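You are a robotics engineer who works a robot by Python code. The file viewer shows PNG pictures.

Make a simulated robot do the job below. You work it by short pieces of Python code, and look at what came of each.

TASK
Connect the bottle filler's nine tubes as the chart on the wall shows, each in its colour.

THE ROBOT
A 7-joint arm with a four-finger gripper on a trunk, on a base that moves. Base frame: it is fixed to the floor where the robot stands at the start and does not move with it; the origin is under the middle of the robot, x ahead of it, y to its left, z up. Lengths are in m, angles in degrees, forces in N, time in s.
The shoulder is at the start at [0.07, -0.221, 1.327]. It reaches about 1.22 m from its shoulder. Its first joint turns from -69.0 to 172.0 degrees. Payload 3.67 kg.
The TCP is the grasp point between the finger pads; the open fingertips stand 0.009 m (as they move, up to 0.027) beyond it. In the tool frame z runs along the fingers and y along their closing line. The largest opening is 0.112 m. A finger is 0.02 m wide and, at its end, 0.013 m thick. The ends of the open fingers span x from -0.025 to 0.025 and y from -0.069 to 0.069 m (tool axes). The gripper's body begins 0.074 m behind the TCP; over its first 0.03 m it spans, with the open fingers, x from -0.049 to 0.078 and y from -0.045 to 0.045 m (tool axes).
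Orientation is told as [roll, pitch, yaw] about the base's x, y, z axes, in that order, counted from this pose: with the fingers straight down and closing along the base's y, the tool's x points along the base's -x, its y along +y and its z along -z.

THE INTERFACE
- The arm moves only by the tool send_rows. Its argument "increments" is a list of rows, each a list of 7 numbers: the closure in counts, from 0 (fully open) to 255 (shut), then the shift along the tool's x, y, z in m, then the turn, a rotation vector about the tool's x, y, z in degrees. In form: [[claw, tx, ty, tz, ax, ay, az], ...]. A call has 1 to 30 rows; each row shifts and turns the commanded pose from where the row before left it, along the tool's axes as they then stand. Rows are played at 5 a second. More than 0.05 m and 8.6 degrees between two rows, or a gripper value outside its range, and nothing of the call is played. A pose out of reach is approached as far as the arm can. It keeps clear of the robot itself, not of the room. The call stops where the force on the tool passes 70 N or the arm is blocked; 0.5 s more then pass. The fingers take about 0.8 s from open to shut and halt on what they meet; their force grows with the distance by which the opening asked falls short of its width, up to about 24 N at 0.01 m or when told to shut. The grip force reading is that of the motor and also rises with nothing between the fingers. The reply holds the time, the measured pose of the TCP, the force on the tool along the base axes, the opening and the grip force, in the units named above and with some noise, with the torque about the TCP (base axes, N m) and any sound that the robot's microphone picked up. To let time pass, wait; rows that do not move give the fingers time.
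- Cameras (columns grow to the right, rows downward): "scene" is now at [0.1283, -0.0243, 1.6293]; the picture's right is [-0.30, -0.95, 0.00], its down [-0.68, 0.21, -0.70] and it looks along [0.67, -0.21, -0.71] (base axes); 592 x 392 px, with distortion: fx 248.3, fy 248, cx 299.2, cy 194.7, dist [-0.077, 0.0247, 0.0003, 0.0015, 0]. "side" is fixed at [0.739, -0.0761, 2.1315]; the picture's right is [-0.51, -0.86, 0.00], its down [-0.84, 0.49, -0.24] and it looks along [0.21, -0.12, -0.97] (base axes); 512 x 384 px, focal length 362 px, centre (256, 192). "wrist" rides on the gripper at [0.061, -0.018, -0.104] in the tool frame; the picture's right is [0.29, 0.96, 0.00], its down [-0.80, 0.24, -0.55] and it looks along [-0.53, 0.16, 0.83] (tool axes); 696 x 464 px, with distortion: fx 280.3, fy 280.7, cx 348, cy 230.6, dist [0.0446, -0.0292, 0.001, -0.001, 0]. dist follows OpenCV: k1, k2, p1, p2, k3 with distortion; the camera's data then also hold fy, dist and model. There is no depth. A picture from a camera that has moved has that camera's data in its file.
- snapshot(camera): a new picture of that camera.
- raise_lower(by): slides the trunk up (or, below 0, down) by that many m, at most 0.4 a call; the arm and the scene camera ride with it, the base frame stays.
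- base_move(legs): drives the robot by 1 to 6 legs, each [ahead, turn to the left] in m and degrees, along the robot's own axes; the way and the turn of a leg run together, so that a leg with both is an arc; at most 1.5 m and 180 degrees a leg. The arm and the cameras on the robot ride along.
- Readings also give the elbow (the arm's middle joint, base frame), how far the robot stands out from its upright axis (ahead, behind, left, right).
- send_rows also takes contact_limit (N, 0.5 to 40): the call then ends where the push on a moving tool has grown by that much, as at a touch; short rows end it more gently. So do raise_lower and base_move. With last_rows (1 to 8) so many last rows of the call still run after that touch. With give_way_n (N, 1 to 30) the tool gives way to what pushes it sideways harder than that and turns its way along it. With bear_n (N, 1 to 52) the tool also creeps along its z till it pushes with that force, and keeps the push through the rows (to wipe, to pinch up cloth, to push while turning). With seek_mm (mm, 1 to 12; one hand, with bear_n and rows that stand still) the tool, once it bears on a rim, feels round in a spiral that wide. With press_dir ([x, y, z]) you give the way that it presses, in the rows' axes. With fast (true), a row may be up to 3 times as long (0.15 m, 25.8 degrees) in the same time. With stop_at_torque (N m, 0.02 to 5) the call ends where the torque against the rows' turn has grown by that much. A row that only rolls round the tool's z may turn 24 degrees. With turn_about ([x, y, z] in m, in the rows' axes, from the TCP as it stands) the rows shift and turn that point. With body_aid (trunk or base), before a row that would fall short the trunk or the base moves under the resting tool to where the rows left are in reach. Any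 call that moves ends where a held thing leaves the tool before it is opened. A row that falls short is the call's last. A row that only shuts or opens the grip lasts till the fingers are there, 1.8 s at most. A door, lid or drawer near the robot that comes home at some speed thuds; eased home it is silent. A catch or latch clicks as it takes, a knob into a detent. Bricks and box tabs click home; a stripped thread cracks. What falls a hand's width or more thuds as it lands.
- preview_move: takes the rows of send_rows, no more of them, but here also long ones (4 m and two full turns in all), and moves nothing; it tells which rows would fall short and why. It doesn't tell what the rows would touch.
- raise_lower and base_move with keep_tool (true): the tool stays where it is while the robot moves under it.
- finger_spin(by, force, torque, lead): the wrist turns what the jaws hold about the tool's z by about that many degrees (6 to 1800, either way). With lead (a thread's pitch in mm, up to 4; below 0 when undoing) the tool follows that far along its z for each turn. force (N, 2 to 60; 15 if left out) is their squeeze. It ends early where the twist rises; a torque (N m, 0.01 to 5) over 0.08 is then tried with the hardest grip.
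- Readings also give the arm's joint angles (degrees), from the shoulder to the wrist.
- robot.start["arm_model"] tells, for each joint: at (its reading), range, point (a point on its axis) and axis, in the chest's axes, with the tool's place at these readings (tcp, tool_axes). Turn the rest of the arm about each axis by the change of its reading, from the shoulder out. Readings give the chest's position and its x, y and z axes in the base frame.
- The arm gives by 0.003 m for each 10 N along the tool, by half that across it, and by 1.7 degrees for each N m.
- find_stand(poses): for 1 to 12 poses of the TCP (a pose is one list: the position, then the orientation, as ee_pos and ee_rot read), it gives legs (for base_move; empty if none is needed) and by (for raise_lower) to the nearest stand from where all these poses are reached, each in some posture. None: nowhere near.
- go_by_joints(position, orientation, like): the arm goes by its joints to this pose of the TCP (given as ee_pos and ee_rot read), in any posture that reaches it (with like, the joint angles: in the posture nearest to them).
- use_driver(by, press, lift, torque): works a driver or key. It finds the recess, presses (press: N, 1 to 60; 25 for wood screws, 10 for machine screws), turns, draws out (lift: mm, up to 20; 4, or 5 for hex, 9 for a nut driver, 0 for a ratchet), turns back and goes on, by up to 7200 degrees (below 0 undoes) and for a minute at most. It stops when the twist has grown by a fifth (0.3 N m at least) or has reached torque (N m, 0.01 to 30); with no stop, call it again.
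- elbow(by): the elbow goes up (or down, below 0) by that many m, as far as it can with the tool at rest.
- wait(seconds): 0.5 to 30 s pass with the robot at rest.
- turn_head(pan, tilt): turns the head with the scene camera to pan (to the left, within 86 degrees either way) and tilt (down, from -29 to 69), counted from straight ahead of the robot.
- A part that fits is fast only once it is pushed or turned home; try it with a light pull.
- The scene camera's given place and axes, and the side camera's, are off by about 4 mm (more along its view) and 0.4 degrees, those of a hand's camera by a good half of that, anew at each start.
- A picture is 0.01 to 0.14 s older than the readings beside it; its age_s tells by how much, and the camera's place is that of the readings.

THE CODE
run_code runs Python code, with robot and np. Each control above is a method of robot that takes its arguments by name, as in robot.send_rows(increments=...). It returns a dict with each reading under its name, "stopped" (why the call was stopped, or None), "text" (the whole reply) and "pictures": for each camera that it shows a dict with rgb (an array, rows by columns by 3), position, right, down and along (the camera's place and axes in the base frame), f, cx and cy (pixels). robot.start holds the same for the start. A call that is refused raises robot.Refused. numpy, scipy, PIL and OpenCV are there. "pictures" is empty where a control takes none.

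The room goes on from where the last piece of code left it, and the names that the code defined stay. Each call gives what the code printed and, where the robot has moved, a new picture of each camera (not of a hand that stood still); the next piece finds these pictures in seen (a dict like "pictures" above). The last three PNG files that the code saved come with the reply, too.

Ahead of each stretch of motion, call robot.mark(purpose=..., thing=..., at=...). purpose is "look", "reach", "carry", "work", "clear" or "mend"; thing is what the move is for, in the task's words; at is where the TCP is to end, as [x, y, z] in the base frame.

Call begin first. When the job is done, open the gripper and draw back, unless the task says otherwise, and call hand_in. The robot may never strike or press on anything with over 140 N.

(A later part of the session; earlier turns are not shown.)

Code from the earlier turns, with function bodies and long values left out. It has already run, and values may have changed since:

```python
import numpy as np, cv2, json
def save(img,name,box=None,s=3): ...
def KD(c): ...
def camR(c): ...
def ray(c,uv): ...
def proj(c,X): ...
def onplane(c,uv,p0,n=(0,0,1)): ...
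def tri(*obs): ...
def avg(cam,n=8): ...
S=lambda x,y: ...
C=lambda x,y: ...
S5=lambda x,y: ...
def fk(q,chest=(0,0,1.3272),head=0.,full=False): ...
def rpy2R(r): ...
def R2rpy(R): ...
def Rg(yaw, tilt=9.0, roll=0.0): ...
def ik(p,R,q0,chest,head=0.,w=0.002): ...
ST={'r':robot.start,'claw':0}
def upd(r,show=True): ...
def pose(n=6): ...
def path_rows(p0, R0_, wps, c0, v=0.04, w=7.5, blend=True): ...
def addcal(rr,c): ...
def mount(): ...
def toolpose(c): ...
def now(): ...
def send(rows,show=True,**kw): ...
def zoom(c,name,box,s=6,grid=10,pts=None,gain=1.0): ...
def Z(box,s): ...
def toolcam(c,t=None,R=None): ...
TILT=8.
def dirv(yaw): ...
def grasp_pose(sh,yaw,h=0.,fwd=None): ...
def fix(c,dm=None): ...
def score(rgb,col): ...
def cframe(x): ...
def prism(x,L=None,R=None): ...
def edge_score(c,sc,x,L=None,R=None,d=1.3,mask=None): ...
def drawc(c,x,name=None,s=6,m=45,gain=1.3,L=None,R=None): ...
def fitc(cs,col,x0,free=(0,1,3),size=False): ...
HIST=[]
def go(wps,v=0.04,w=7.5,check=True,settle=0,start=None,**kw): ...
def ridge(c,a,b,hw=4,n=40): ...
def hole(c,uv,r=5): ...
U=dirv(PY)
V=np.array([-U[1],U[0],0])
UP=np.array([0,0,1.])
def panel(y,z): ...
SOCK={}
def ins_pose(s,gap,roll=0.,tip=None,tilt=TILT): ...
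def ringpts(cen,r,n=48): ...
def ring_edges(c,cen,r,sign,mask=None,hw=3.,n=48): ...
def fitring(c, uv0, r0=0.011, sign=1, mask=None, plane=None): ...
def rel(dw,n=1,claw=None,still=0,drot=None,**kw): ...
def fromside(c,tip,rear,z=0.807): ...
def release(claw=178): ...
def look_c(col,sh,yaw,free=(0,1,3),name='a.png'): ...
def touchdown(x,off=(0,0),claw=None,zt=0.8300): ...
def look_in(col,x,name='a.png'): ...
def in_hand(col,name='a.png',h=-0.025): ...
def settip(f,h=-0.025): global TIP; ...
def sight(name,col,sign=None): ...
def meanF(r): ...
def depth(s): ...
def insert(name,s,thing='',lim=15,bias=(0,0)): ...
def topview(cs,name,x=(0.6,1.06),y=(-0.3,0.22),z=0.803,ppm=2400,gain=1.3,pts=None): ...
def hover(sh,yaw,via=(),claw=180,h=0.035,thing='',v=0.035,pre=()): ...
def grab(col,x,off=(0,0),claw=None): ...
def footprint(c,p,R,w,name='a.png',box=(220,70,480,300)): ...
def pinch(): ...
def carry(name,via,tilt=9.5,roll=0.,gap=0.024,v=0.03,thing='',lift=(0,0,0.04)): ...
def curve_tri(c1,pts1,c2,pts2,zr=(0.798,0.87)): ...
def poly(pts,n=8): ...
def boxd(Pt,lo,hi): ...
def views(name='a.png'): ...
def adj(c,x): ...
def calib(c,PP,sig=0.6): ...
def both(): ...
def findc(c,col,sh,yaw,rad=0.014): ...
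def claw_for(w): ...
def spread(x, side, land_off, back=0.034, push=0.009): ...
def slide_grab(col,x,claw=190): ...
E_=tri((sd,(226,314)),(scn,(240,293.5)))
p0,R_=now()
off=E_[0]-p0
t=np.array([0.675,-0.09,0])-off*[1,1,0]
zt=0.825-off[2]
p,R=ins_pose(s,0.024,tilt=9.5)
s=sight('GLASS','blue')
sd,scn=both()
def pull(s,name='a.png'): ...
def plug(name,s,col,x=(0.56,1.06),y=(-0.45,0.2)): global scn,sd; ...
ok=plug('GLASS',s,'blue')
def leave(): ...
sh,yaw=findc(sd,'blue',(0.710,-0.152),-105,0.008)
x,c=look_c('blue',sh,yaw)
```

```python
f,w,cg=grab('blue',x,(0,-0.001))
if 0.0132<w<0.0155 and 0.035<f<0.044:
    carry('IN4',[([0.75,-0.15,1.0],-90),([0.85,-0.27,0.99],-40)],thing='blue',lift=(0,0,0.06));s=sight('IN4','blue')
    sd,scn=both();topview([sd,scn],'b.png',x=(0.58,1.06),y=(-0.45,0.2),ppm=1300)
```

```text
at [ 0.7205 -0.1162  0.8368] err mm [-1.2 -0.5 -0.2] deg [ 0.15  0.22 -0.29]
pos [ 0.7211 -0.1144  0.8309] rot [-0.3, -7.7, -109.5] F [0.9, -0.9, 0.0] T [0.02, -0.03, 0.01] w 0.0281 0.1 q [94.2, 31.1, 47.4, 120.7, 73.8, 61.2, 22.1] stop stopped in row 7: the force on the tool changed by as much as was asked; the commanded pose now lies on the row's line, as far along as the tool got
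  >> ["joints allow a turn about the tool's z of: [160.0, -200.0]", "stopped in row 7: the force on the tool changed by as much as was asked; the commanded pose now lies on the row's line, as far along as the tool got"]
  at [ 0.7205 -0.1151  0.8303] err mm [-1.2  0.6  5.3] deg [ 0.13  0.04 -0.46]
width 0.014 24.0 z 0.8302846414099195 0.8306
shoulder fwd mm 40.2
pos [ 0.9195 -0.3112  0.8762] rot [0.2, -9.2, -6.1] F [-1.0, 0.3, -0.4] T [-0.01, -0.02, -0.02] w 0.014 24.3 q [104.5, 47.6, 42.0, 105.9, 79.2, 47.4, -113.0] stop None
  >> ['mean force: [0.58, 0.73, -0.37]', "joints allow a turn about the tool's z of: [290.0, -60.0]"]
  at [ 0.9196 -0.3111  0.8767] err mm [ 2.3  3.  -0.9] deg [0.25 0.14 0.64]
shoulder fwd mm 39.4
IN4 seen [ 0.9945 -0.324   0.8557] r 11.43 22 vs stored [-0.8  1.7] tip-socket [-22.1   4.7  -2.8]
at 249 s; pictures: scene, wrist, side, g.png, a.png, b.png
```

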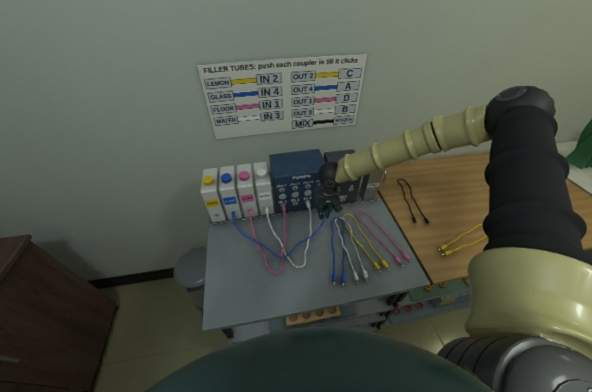

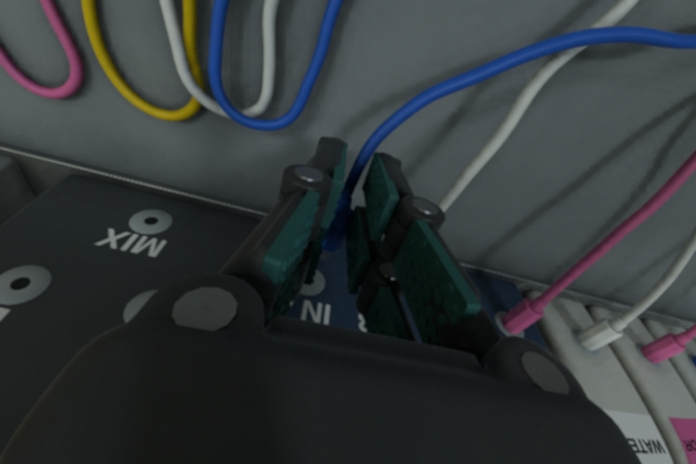

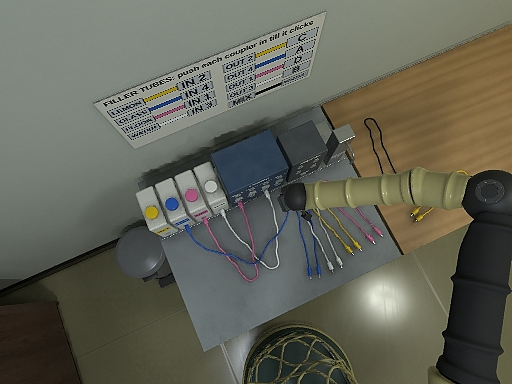

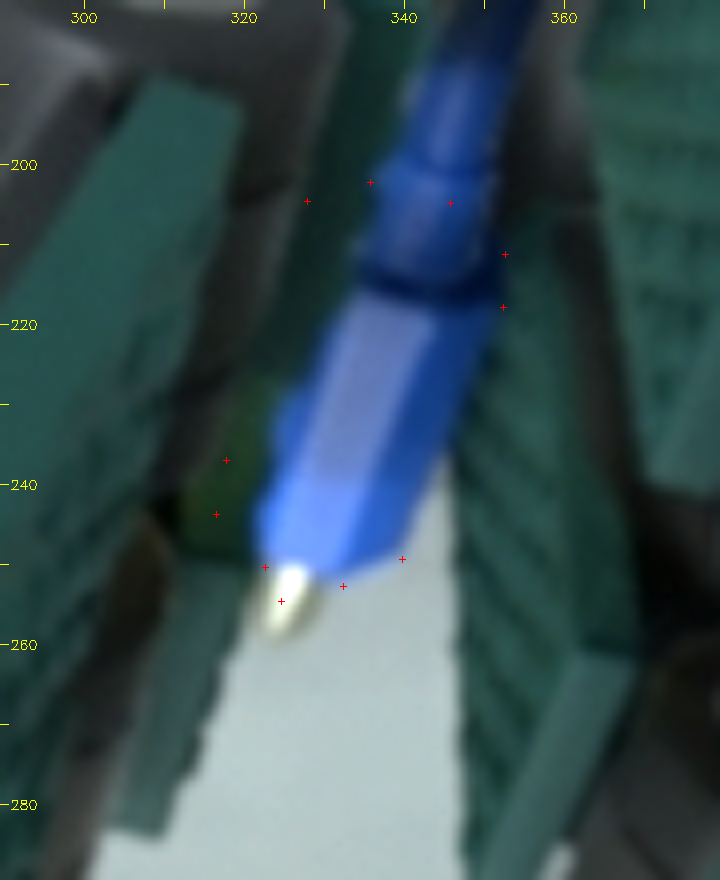

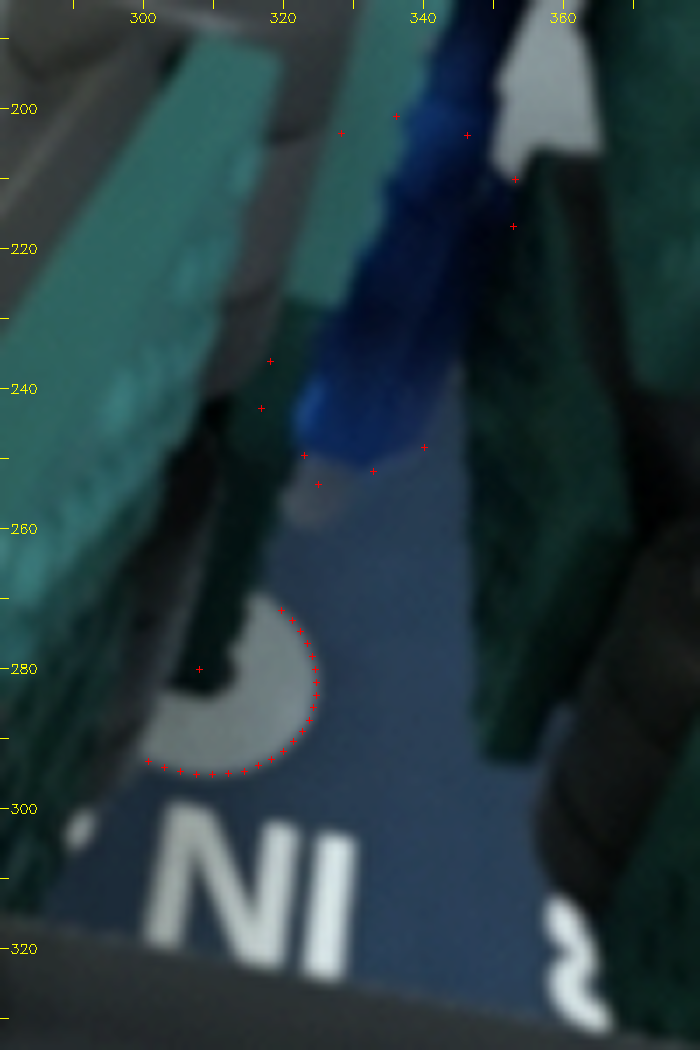

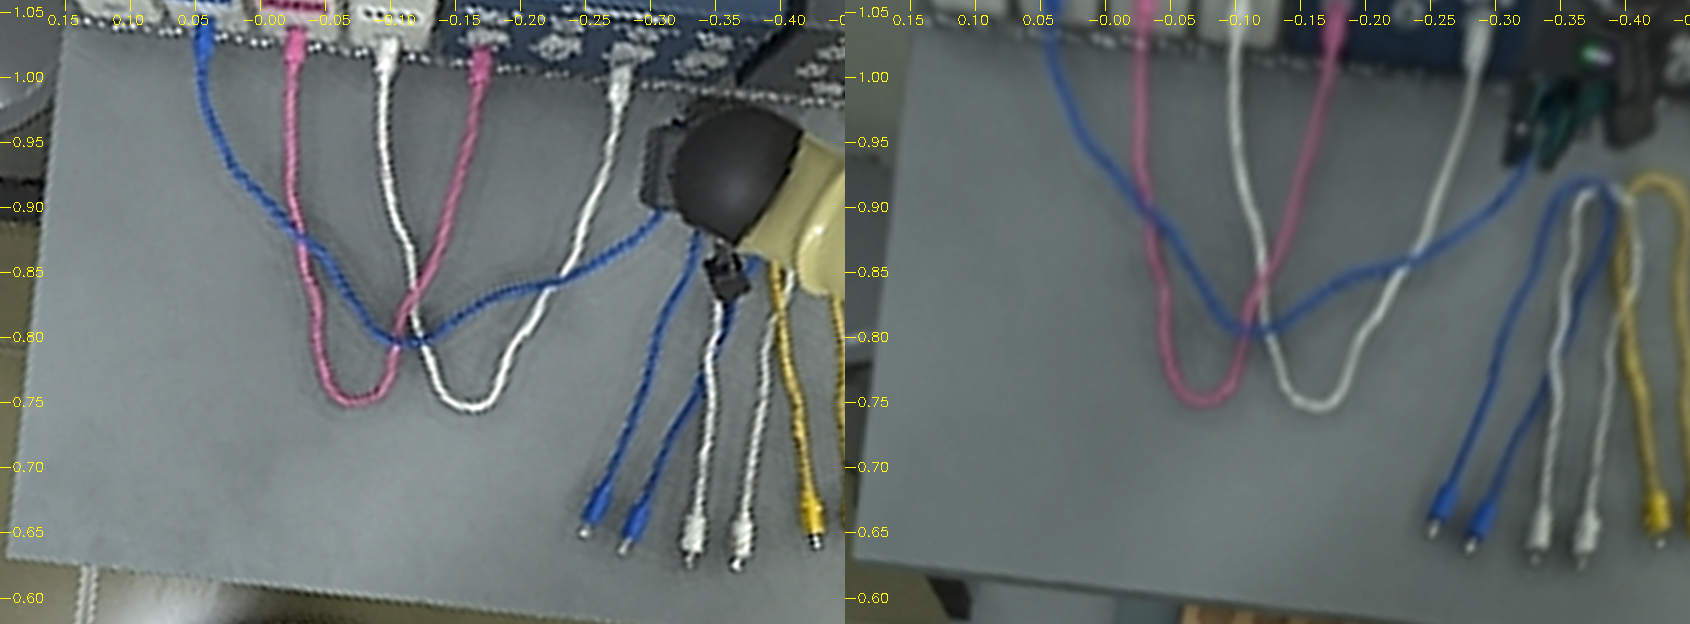

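```python
settip(0.0398)
ok=plug('IN4',s-UP*0.0006,'blue',y=(-0.65,0.0));print(ok)
```

```text
pos [ 0.9577 -0.3204  0.878 ] rot [0.4, -8.3, -5.9] F [-11.1, 3.6, -3.4] T [0.1, 0.33, 0.1] w 0.014 23.9 q [103.6, 45.7, 43.1, 99.8, 85.4, 47.4, -120.0] stop None
  >> ["joints allow a turn about the tool's z of: [290.0, -50.0]", 'heard: snap']
depth [16.1 -0.3 -1.2]
pull [ 5.3303  3.9589 -4.01  ] depth [16.2 -0.6 -1.4] []
True
at 253 s; pictures: scene, wrist, side, a.png, b.png
```

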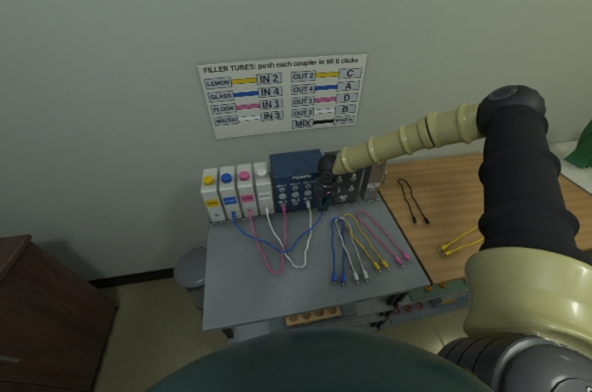

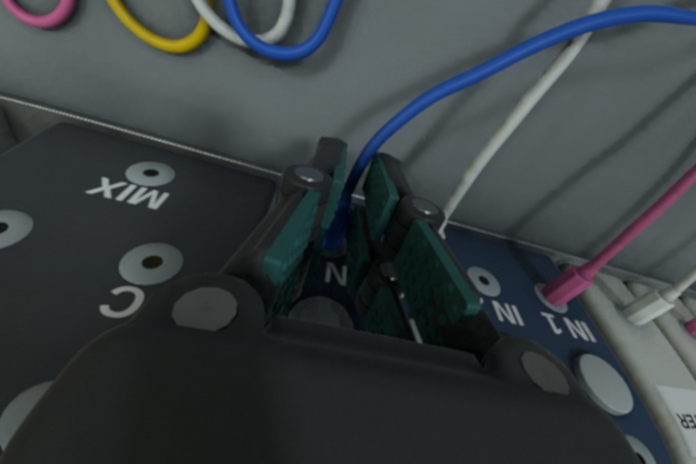

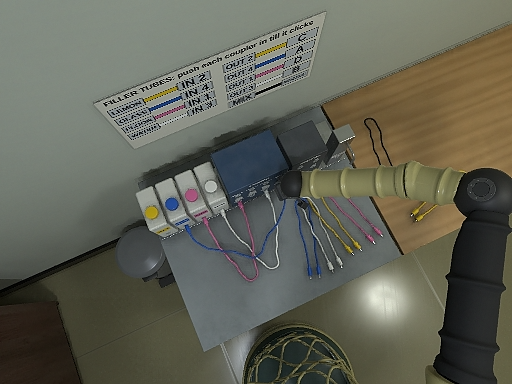

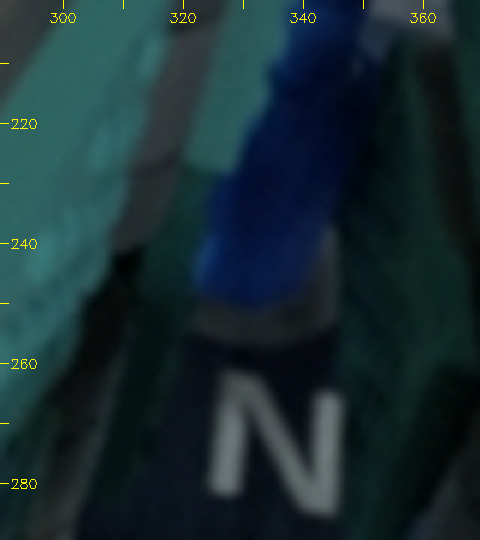

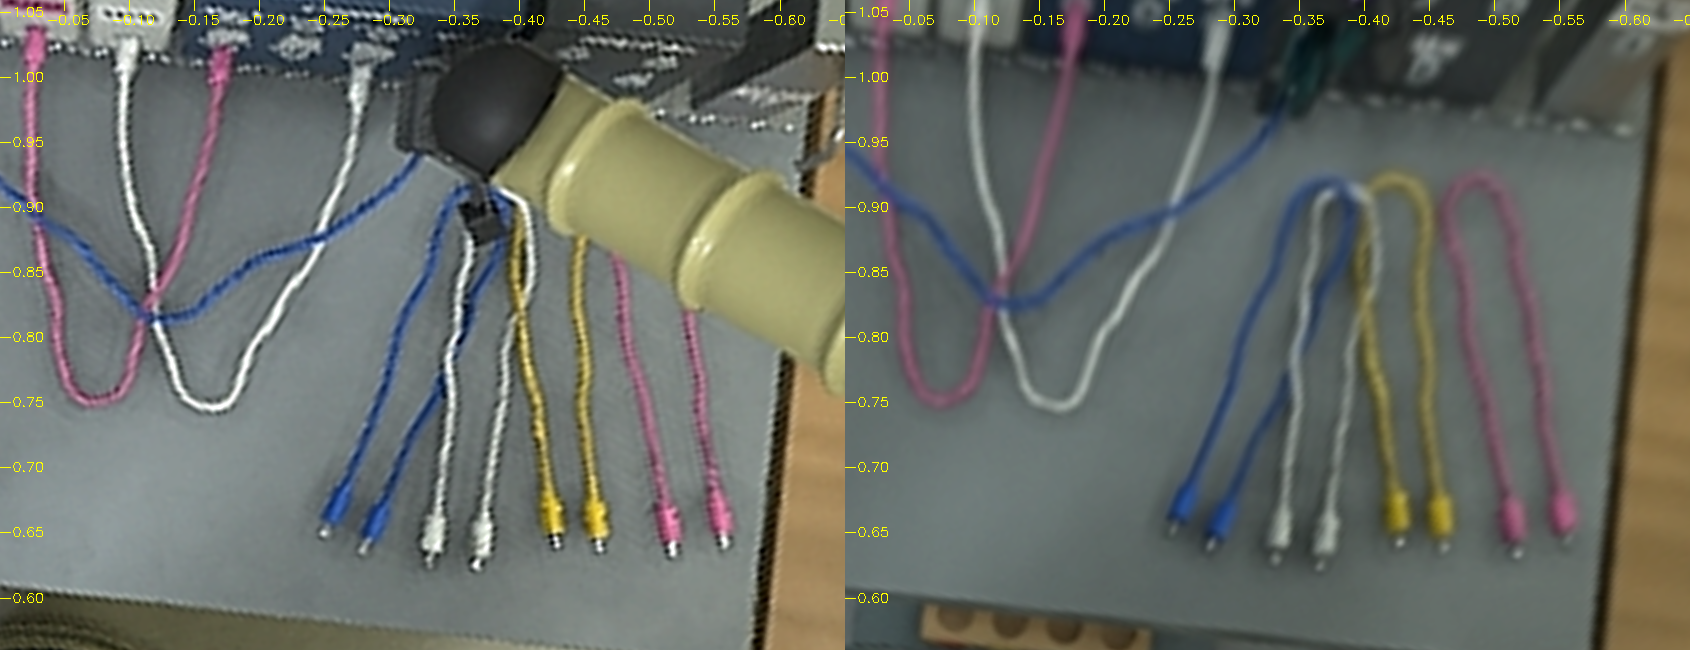

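```python
print(SOCK)
sd,scn=both()
views()
```

```text
{'LEMON': array([1.0436, 0.1003, 0.8537]), 'GLASS': array([1.036 , 0.0346, 0.8534]), 'FLOOR': array([ 1.0282, -0.0328,  0.853 ]), 'WATER': array([ 1.0204, -0.1   ,  0.8538]), 'IN1': array([ 1.0126, -0.1676,  0.8536]), 'IN2': array([ 1.0065, -0.2208,  0.854 ]), 'IN3': array([ 1.0005, -0.2727,  0.8536]), 'IN4': array([ 0.9946, -0.3236,  0.8546]), 'OUT1': array([ 1.0124, -0.1693,  0.9437]), 'OUT2': array([ 1.0064, -0.2212,  0.9432]), 'OUT3': array([ 1.0005, -0.2725,  0.9438]), 'OUT4': array([ 0.9946, -0.3235,  0.9431]), 'A': array([ 0.9859, -0.3987,  0.951 ]), 'B': array([ 0.979 , -0.4577,  0.951 ]), 'C': array([ 0.9859, -0.3988,  0.892 ]), 'D': array([ 0.979 , -0.4577,  0.892 ]), 'MIX': array([ 0.9825, -0.4282,  0.8344]), 'NOZZLE': array([ 0.9677, -0.556 ,  0.8736])}
at 253 s; pictures: a.png
```

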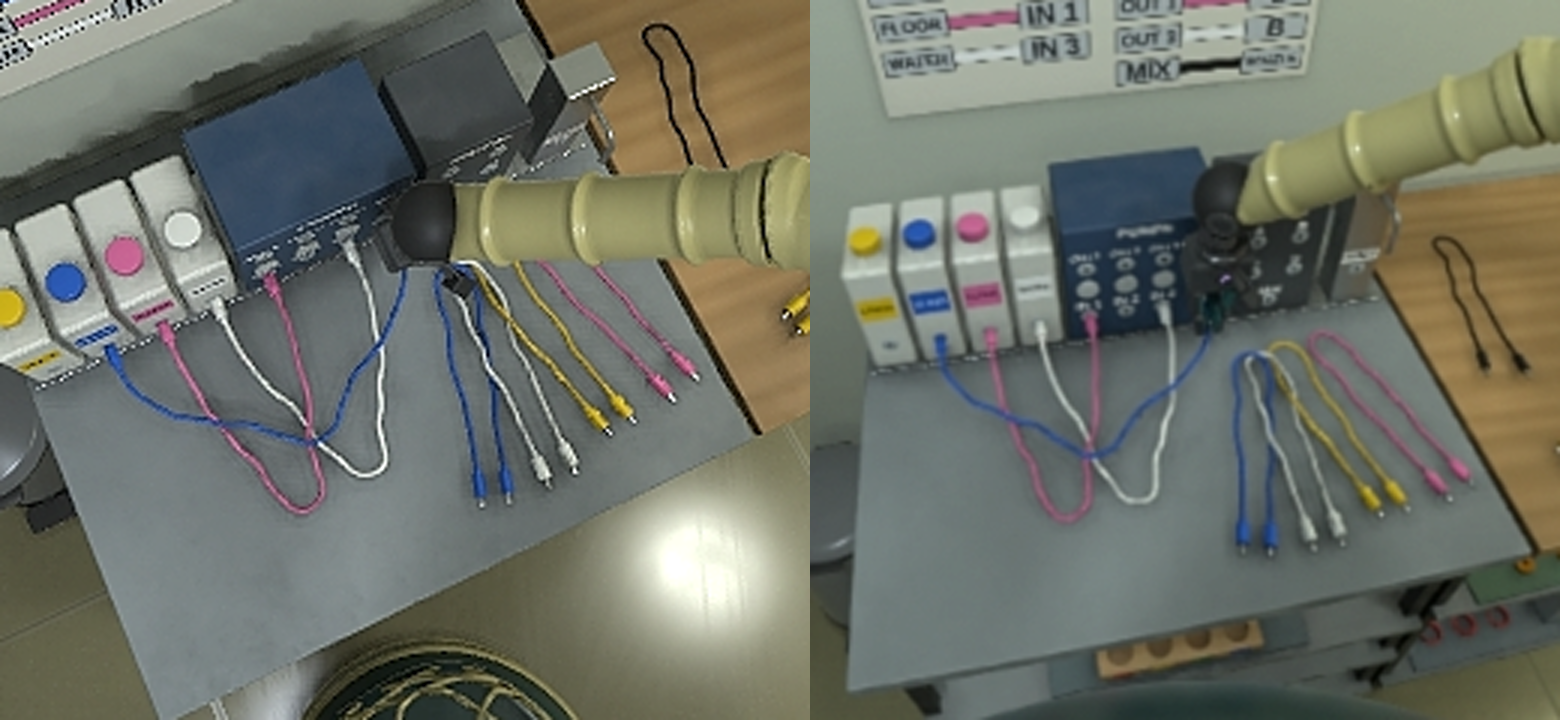

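```python
topview([sd,scn],'b.png',x=(0.56,1.04),y=(-0.62,-0.18),ppm=1700)
```

```text
at 253 s; pictures: b.png
```

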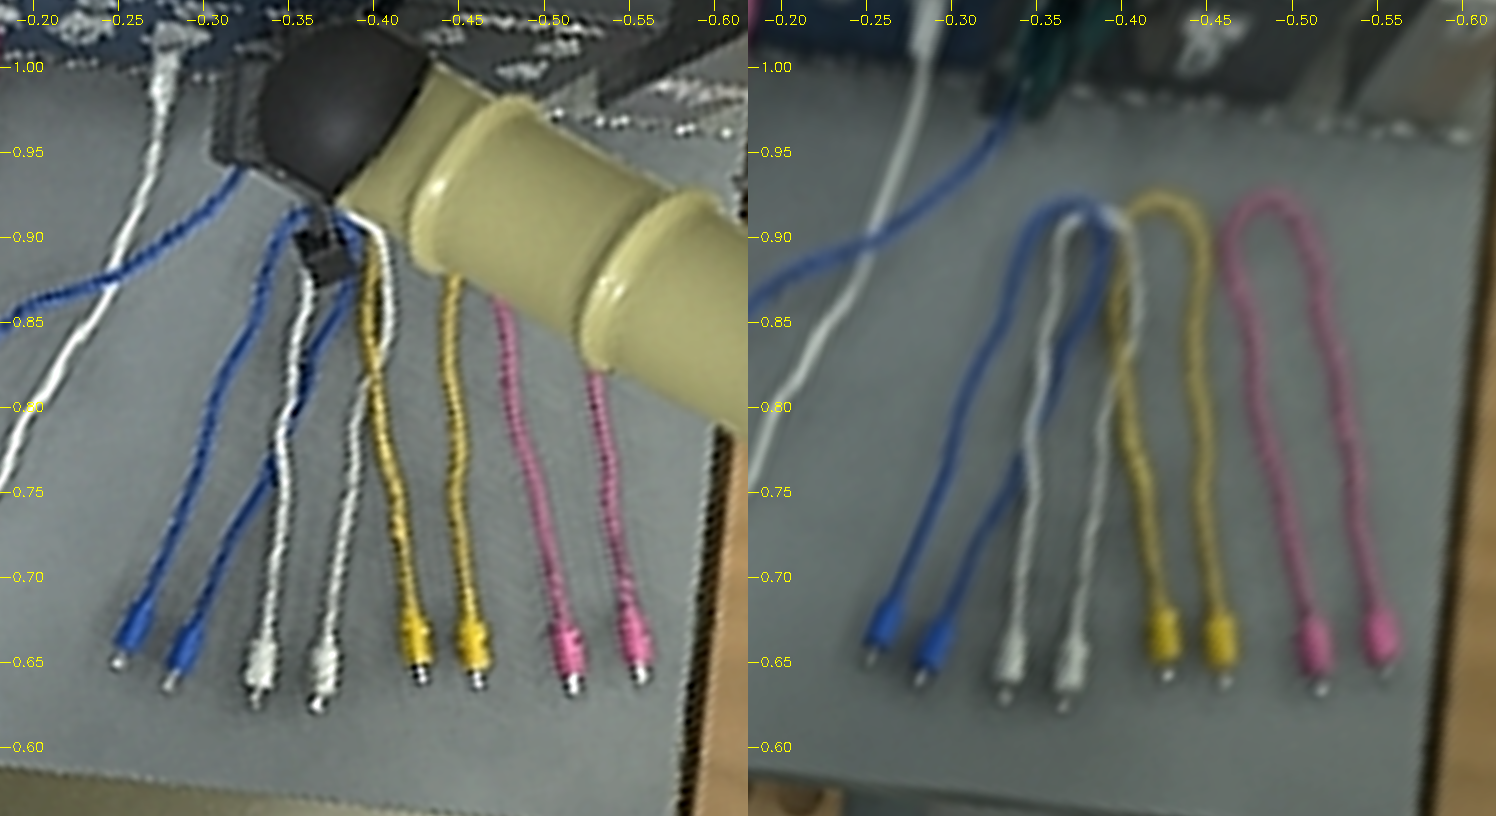

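```python
for h in HIST[-16:]:
    print(h[0].round(3),'->',h[2].round(3),np.round(R2rpy(h[3]),0))
for col,s_,y_ in [('yellow',(0.650,-0.461),-175),('yellow',(0.652,-0.427),-175)]:
    print(findc(sd,col,s_,y_,0.008))
print(ST['r']['text'])
```

```text
[ 0.673 -0.931  0.849] -> [ 0.932 -0.192  0.888] [  0. -14. -38.]
[ 0.933 -0.184  0.885] -> [ 0.947 -0.204  0.838] [  0. -14. -38.]
[ 0.946 -0.203  0.837] -> [ 0.91 -0.31  1.22] [  0.  -8. -35.]
[ 0.912 -0.309  1.221] -> [ 0.76 -0.73  1.16] [  0.  -8. -22.]
[ 0.761 -0.734  1.157] -> [ 0.975 -0.745  0.845] [  0. -16. -22.]
[ 0.976 -0.745  0.845] -> [0.729 0.077 0.865] [   0.   -8. -178.]
[0.726 0.077 0.866] -> [0.764 0.072 0.837] [  0.  -8. 177.]
[0.764 0.072 0.837] -> [0.764 0.072 0.825] [  0.  -8. 177.]
[0.763 0.082 0.83 ] -> [0.729 0.076 0.83 ] [  0.  -8. 178.]
[0.728 0.076 0.83 ] -> [0.82 0.02 1.3 ] [  0.  -8. -25.]
[0.819 0.018 1.301] -> [ 0.795 -0.135  1.276] [  0.  -8. -20.]
[ 0.795 -0.136  1.276] -> [0.96  0.042 0.877] [ 0. -9. -7.]
[0.998 0.041 0.877] -> [ 0.723 -0.116  0.865] [   0.   -8. -113.]
[ 0.72  -0.115  0.867] -> [ 0.722 -0.116  0.837] [   0.   -8. -109.]
[ 0.722 -0.116  0.837] -> [ 0.722 -0.116  0.825] [   0.   -8. -109.]
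[ 0.721 -0.115  0.83 ] -> [ 0.917 -0.314  0.878] [ 0. -9. -7.]
(array([ 0.646, -0.457,  0.809]), -175)
(array([ 0.65 , -0.427,  0.809]), -167)
clock: 253.3
ee_pos: [0.9573, -0.3206, 0.8775]
ee_rot: [0.4, -9.1, -5.8]
contact_force: [6.6, 3.3, -5.1]
mean force: [5.75, 3.32, -4.01]
ft_torque: [0.11, 0.1, 0.15]
width: 0.014
finger_force: 24.0
joint angles: [103.8, 46.0, 42.9, 100.5, 84.1, 46.9, -118.9]
elbow: [0.6412, -0.5821, 1.3897]
joints allow a turn about the tool's z of: [290.0, -50.0]
trunk travel left (down, up): [-0.775, 0.065]
robot x, y, heading: [0.2012, 0.0014, -0.1]
stands out: [0.793, 0.28, 0.3, 0.678]
chest position: [0.2018, -0.0023, 1.3262]
chest axes: [[1.0, -0.0025, -0.001], [0.0025, 1.0, 0.0005], [0.001, -0.0005, 1.0]]
head pan, tilt: [-17.3, 45.5]
at 253 s; pictures: none, as the robot has not moved
```

```python
sh,yaw=np.array([0.648,-0.459,0.809]),-175
r=hover(sh,yaw,pre=leave(),via=[([0.80,-0.38,0.96],-70),([0.71,-0.45,0.92],-150)],claw=193,thing='yellow')
x,c=look_c('yellow',sh,yaw)
```

```text
pos [ 0.6826 -0.4547  0.8696] rot [0.4, -8.0, -175.5] F [-0.7, 0.0, -0.3] T [0.01, -0.03, -0.03] w 0.0277 0.0 q [110.9, 76.3, 35.2, 121.8, 80.3, 64.7, 40.0] stop None
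  >> ['mean force: [-0.25, -0.41, -0.52]', "joints allow a turn about the tool's z of: [130.0, -210.0]"]
  at [ 0.6829 -0.4546  0.8675] err mm [-3.9  1.   2.3] deg [-0.53 -0.01 -0.37]
fit [   0.6485   -0.4581    0.8062 -176.004     0.        0.    ] 0.472 free [   0.6481   -0.4583    0.8058 -175.45      0.       -7.0065] 0.474
at 261 s; pictures: scene, wrist, side, a.png
```

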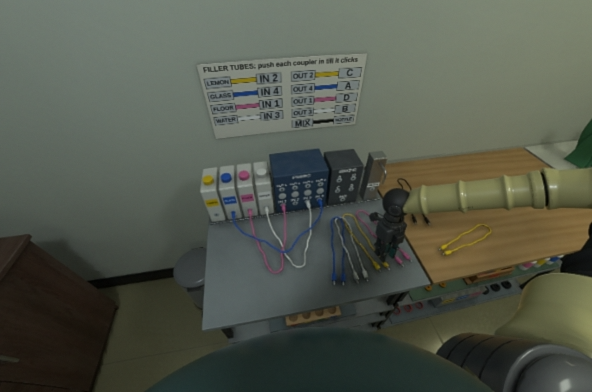

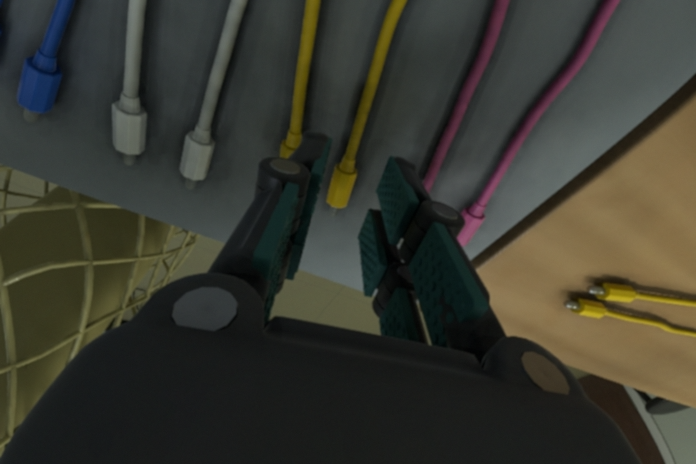

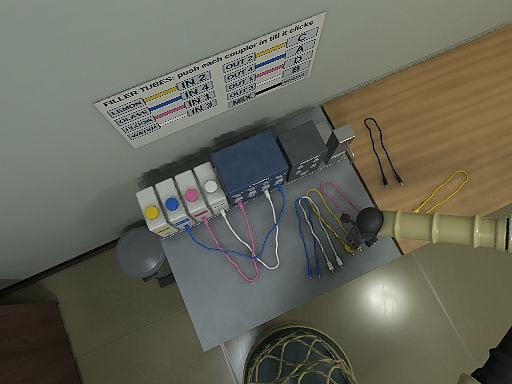

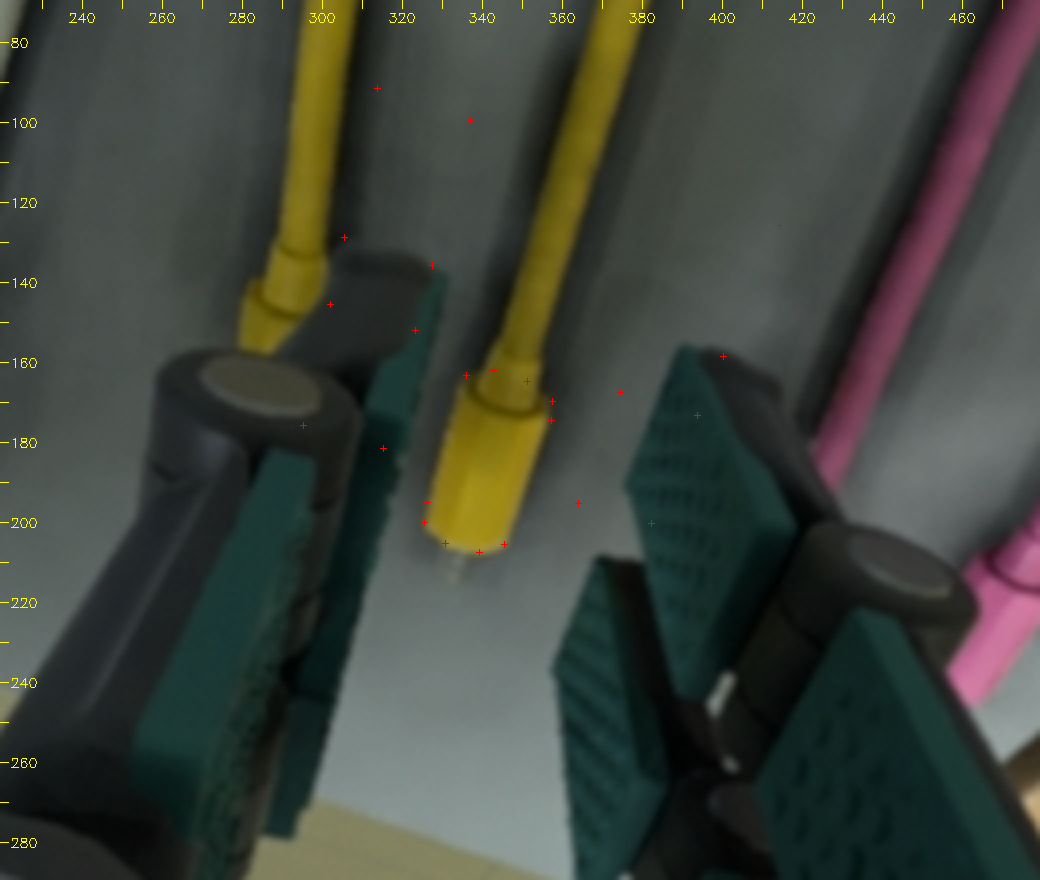

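```python
f,w,c=grab('yellow',x,(0,0.002),claw=199)
```

```text
at [ 0.688  -0.4577  0.8372] err mm [ 0.5 -0.3  0.2] deg [ 0.05 -0.03  0.11]
pos [ 0.6877 -0.4571  0.8307] rot [0.0, -7.7, -175.9] F [1.0, 0.3, 1.6] T [0.0, -0.05, 0.03] w 0.0254 0.1 q [106.9, 73.3, 34.4, 118.7, 79.7, 59.2, 40.6] stop stopped in row 7: the force on the tool changed by as much as was asked; the commanded pose now lies on the row's line, as far along as the tool got
  >> ["joints allow a turn about the tool's z of: [130.0, -210.0]", "stopped in row 7: the force on the tool changed by as much as was asked; the commanded pose now lies on the row's line, as far along as the tool got"]
  at [ 0.6882 -0.4578  0.8294] err mm [ 0.7 -0.4  4.4] deg [ 0.09 -0.22  0.07]
width 0.0139 23.9 z 0.8294245173015834 0.8306
shoulder fwd mm 40.0
at 265 s; pictures: scene, wrist, side, g.png
```

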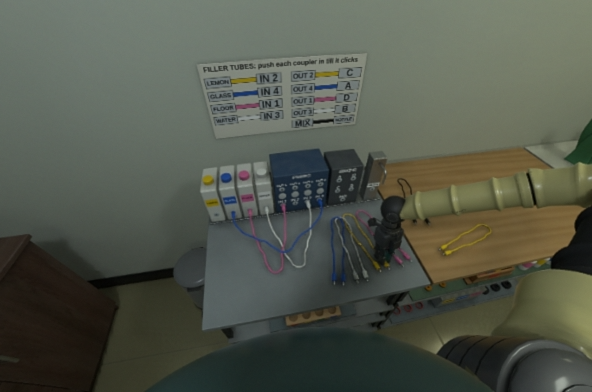

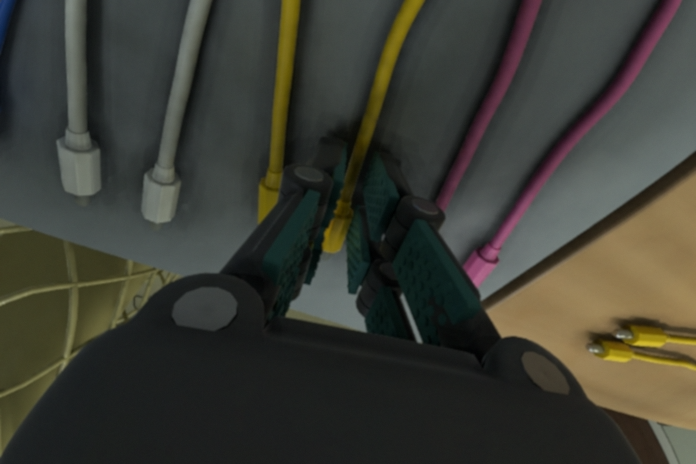

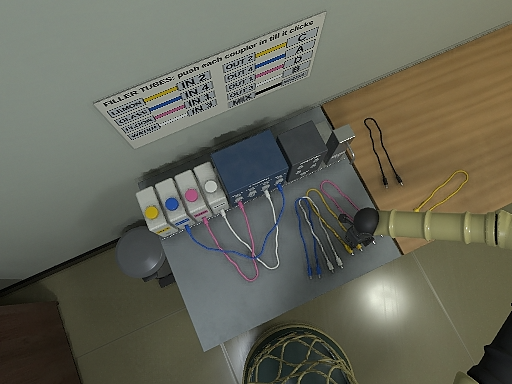

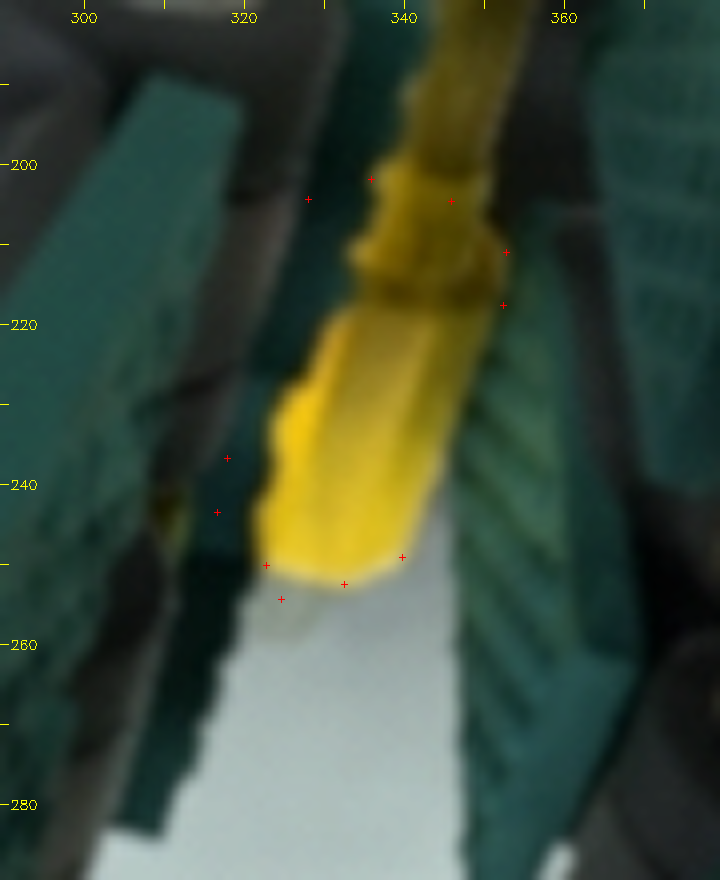

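```python
robot.mark(purpose='carry',thing='yellow tube coupler to LEMON',at=[float(a) for a in ins_pose(SOCK['LEMON'],-0.013,tilt=9.5)[0]])
p0,R_=now()
r=go([(p0+UP*0.05,R_,255),(np.array([0.76,-0.47,1.04]),Rg(-135,8),255),(np.array([0.88,-0.46,1.19]),Rg(-70,8),255),(np.array([0.93,-0.44,1.33]),Rg(-25,8),255)],v=0.025,settle=2)
sd,scn=both();views()
```

```text
pos [ 0.9325 -0.4397  1.3307] rot [0.0, -8.1, -25.2] F [-0.7, 0.5, -0.4] T [-0.04, -0.03, -0.02] w 0.0139 23.8 q [135.0, 60.3, 56.4, 99.4, 104.6, 89.3, -121.8] stop None
  >> ['mean force: [-0.19, 0.05, -0.31]', "joints allow a turn about the tool's z of: [330.0, -50.0]"]
  at [ 0.9322 -0.4406  1.3298] err mm [ 2.2 -0.6 -0.2] deg [ 0.06 -0.07 -0.28]
at 271 s; pictures: scene, wrist, side, a.png
```

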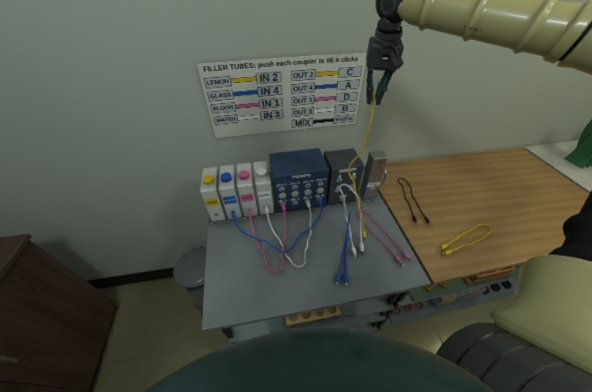

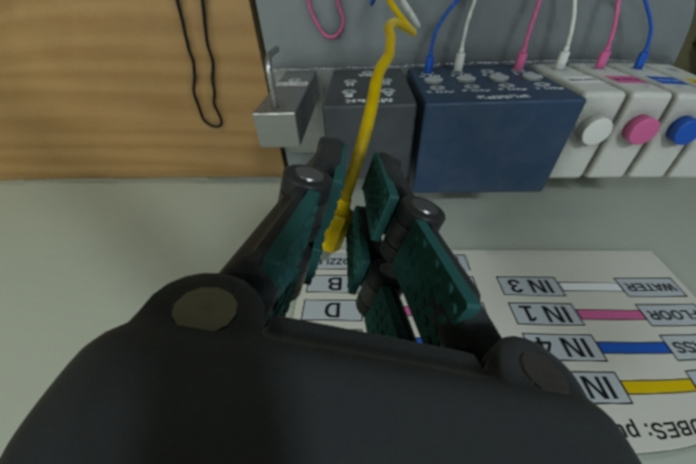

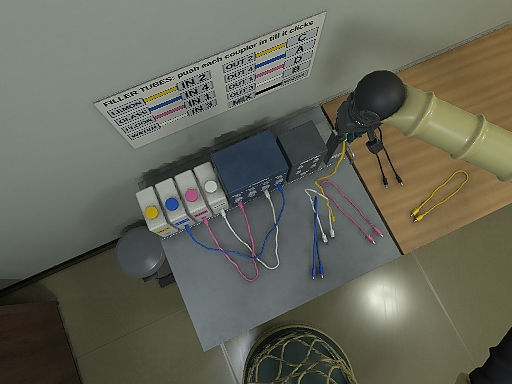

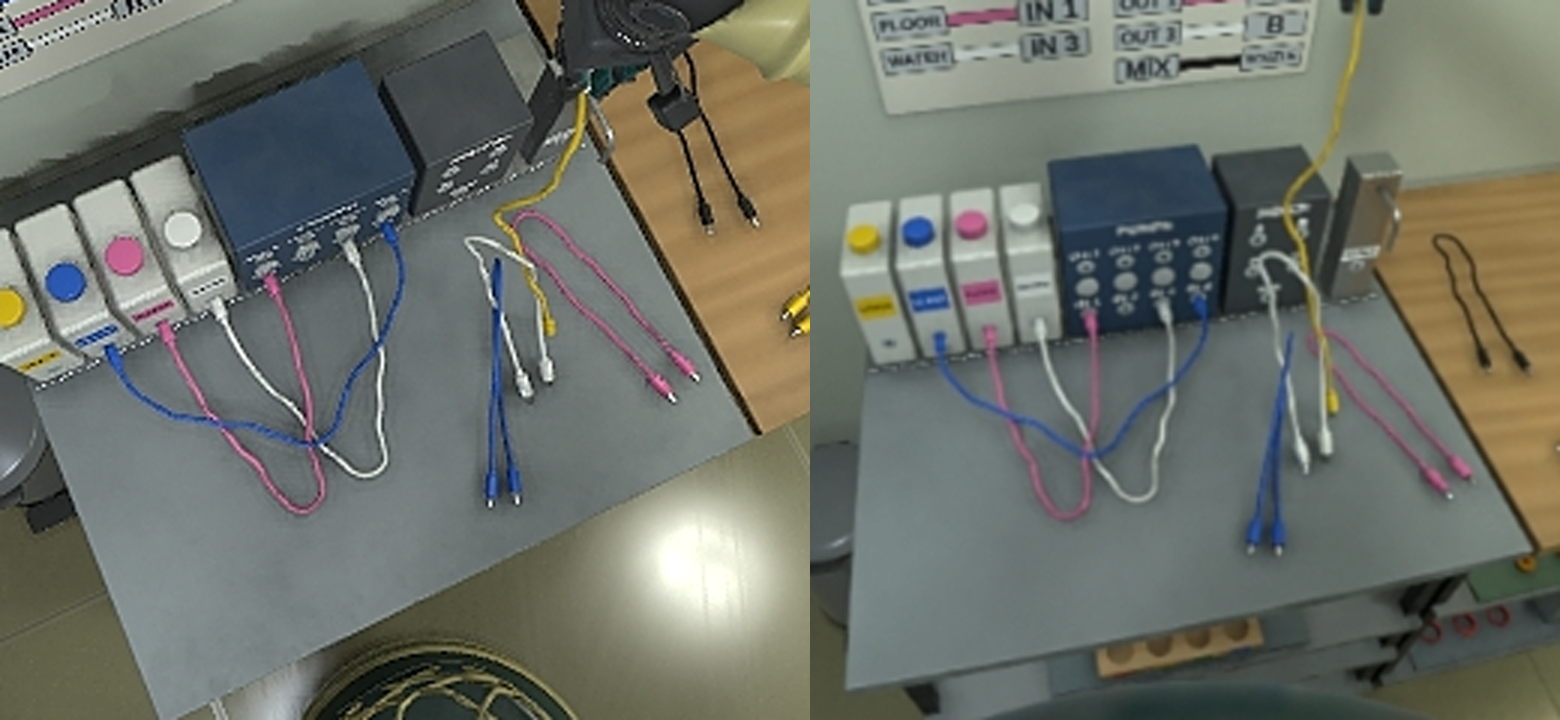

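```python
zoom(sd,'a.png',(290,160,370,290),8,gain=1.1)
zoom(scn,'b.png',(320,160,400,295),8,gain=1.2)
```

```text
at 271 s; pictures: a.png, b.png
```

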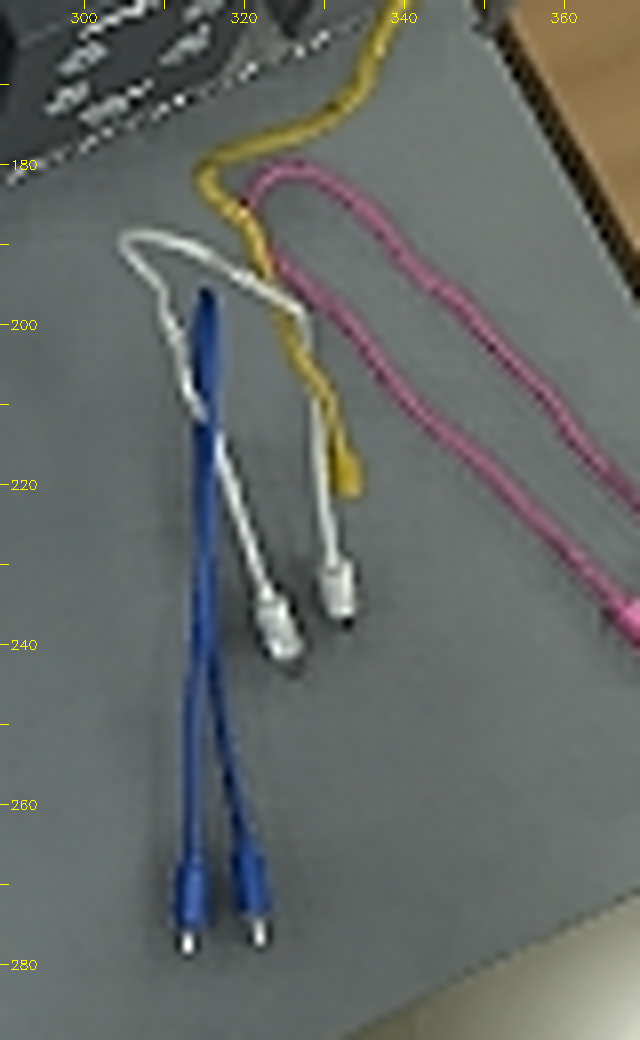

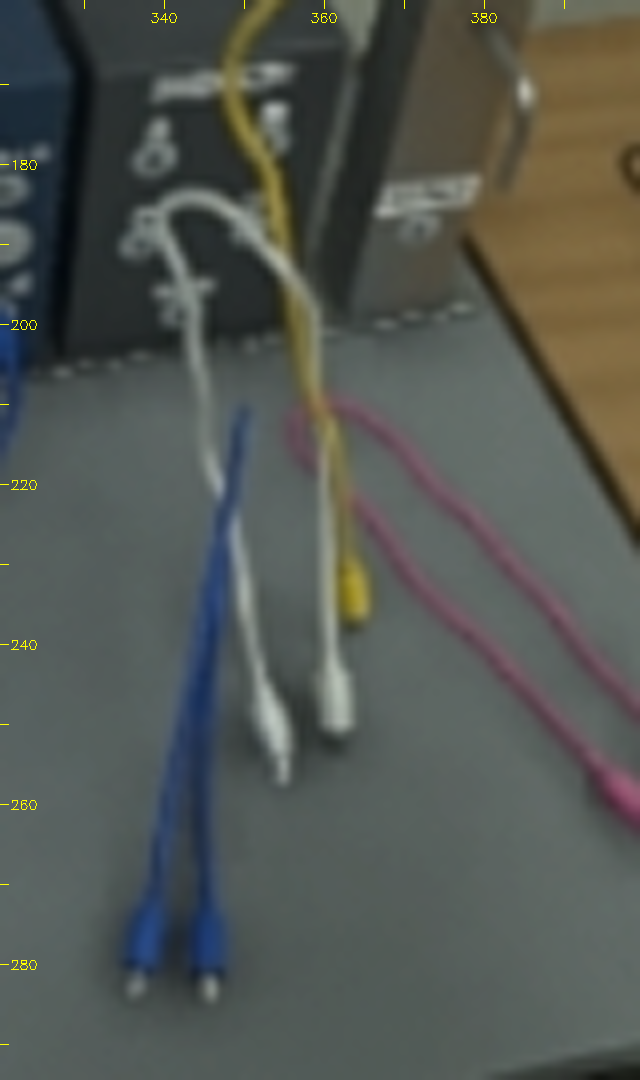

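```python
P={'wkink':((305.5,189.5),(341,185)),'wy cross1':((323,195.5),(355.5,193)),'w corner':((327.5,199),(359,199)),'wy cross2':((329,208),(359.5,211)),'ycoup':((333,219),(363.5,234)),'wR':((332,233),(361.5,246)),'wL':((324.5,238),(353.5,250)),'bkink':((315.3,196),(350,210.5)),'ykink':((315,181),(348.5,168)),'wb':((315,212),(348,222))}
for k,(a,b) in P.items(): print(k,tri([sd,scn],[a,b]) if False else '',end=' ')
```

```text
wkink  wy cross1  w corner  wy cross2  ycoup  wR  wL  bkink  ykink  wb
at 271 s; pictures: none, as the robot has not moved
```

```python
for k,(a,b) in P.items(): print(k,tri((sd,a),(scn,b)))
```

```text
wkink (array([ 0.9019, -0.3619,  1.0065]), [0.0021, 0.0021])
wy cross1 (array([ 0.858 , -0.4009,  0.9962]), [0.0008, 0.0008])
w corner (array([ 0.843 , -0.4116,  0.977 ]), [0.0001, 0.0001])
wy cross2 (array([ 0.8183, -0.4089,  0.94  ]), [0.0009, 0.0009])
ycoup (array([ 0.7839, -0.4284,  0.8355]), [0.0006, 0.0006])
wR (array([ 0.7433, -0.4001,  0.8254]), [0.0, 0.0])
wL (array([ 0.7423, -0.3688,  0.8148]), [0.0003, 0.0003])
bkink (array([ 0.8843, -0.4127,  0.8679]), [0.0007, 0.0007])
ykink (array([ 0.8986, -0.3798,  1.0836]), [0.0007, 0.0007])
wb (array([ 0.8361, -0.381 ,  0.865 ]), [0.0011, 0.0011])
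at 271 s; pictures: none, as the robot has not moved
```

```python
r=go([(np.array([0.945,-0.37,1.43]),Rg(-22,8),255)],v=0.02,settle=3)
sd,scn=both();views()
```

```text
pos [ 0.9439 -0.3697  1.4293] rot [-0.2, -8.1, -21.7] F [-0.5, -0.1, 0.4] T [-0.02, -0.01, 0.01] w 0.0139 23.7 q [137.7, 51.8, 60.3, 94.0, 111.2, 93.8, -122.5] stop None
  >> ['mean force: [-0.27, 0.5, -0.25]', "joints allow a turn about the tool's z of: [330.0, -50.0]"]
  at [ 0.9435 -0.3704  1.4287] err mm [-1.5 -0.4 -1.3] deg [-0.21 -0.01  0.19]
at 274 s; pictures: scene, wrist, side, a.png
```

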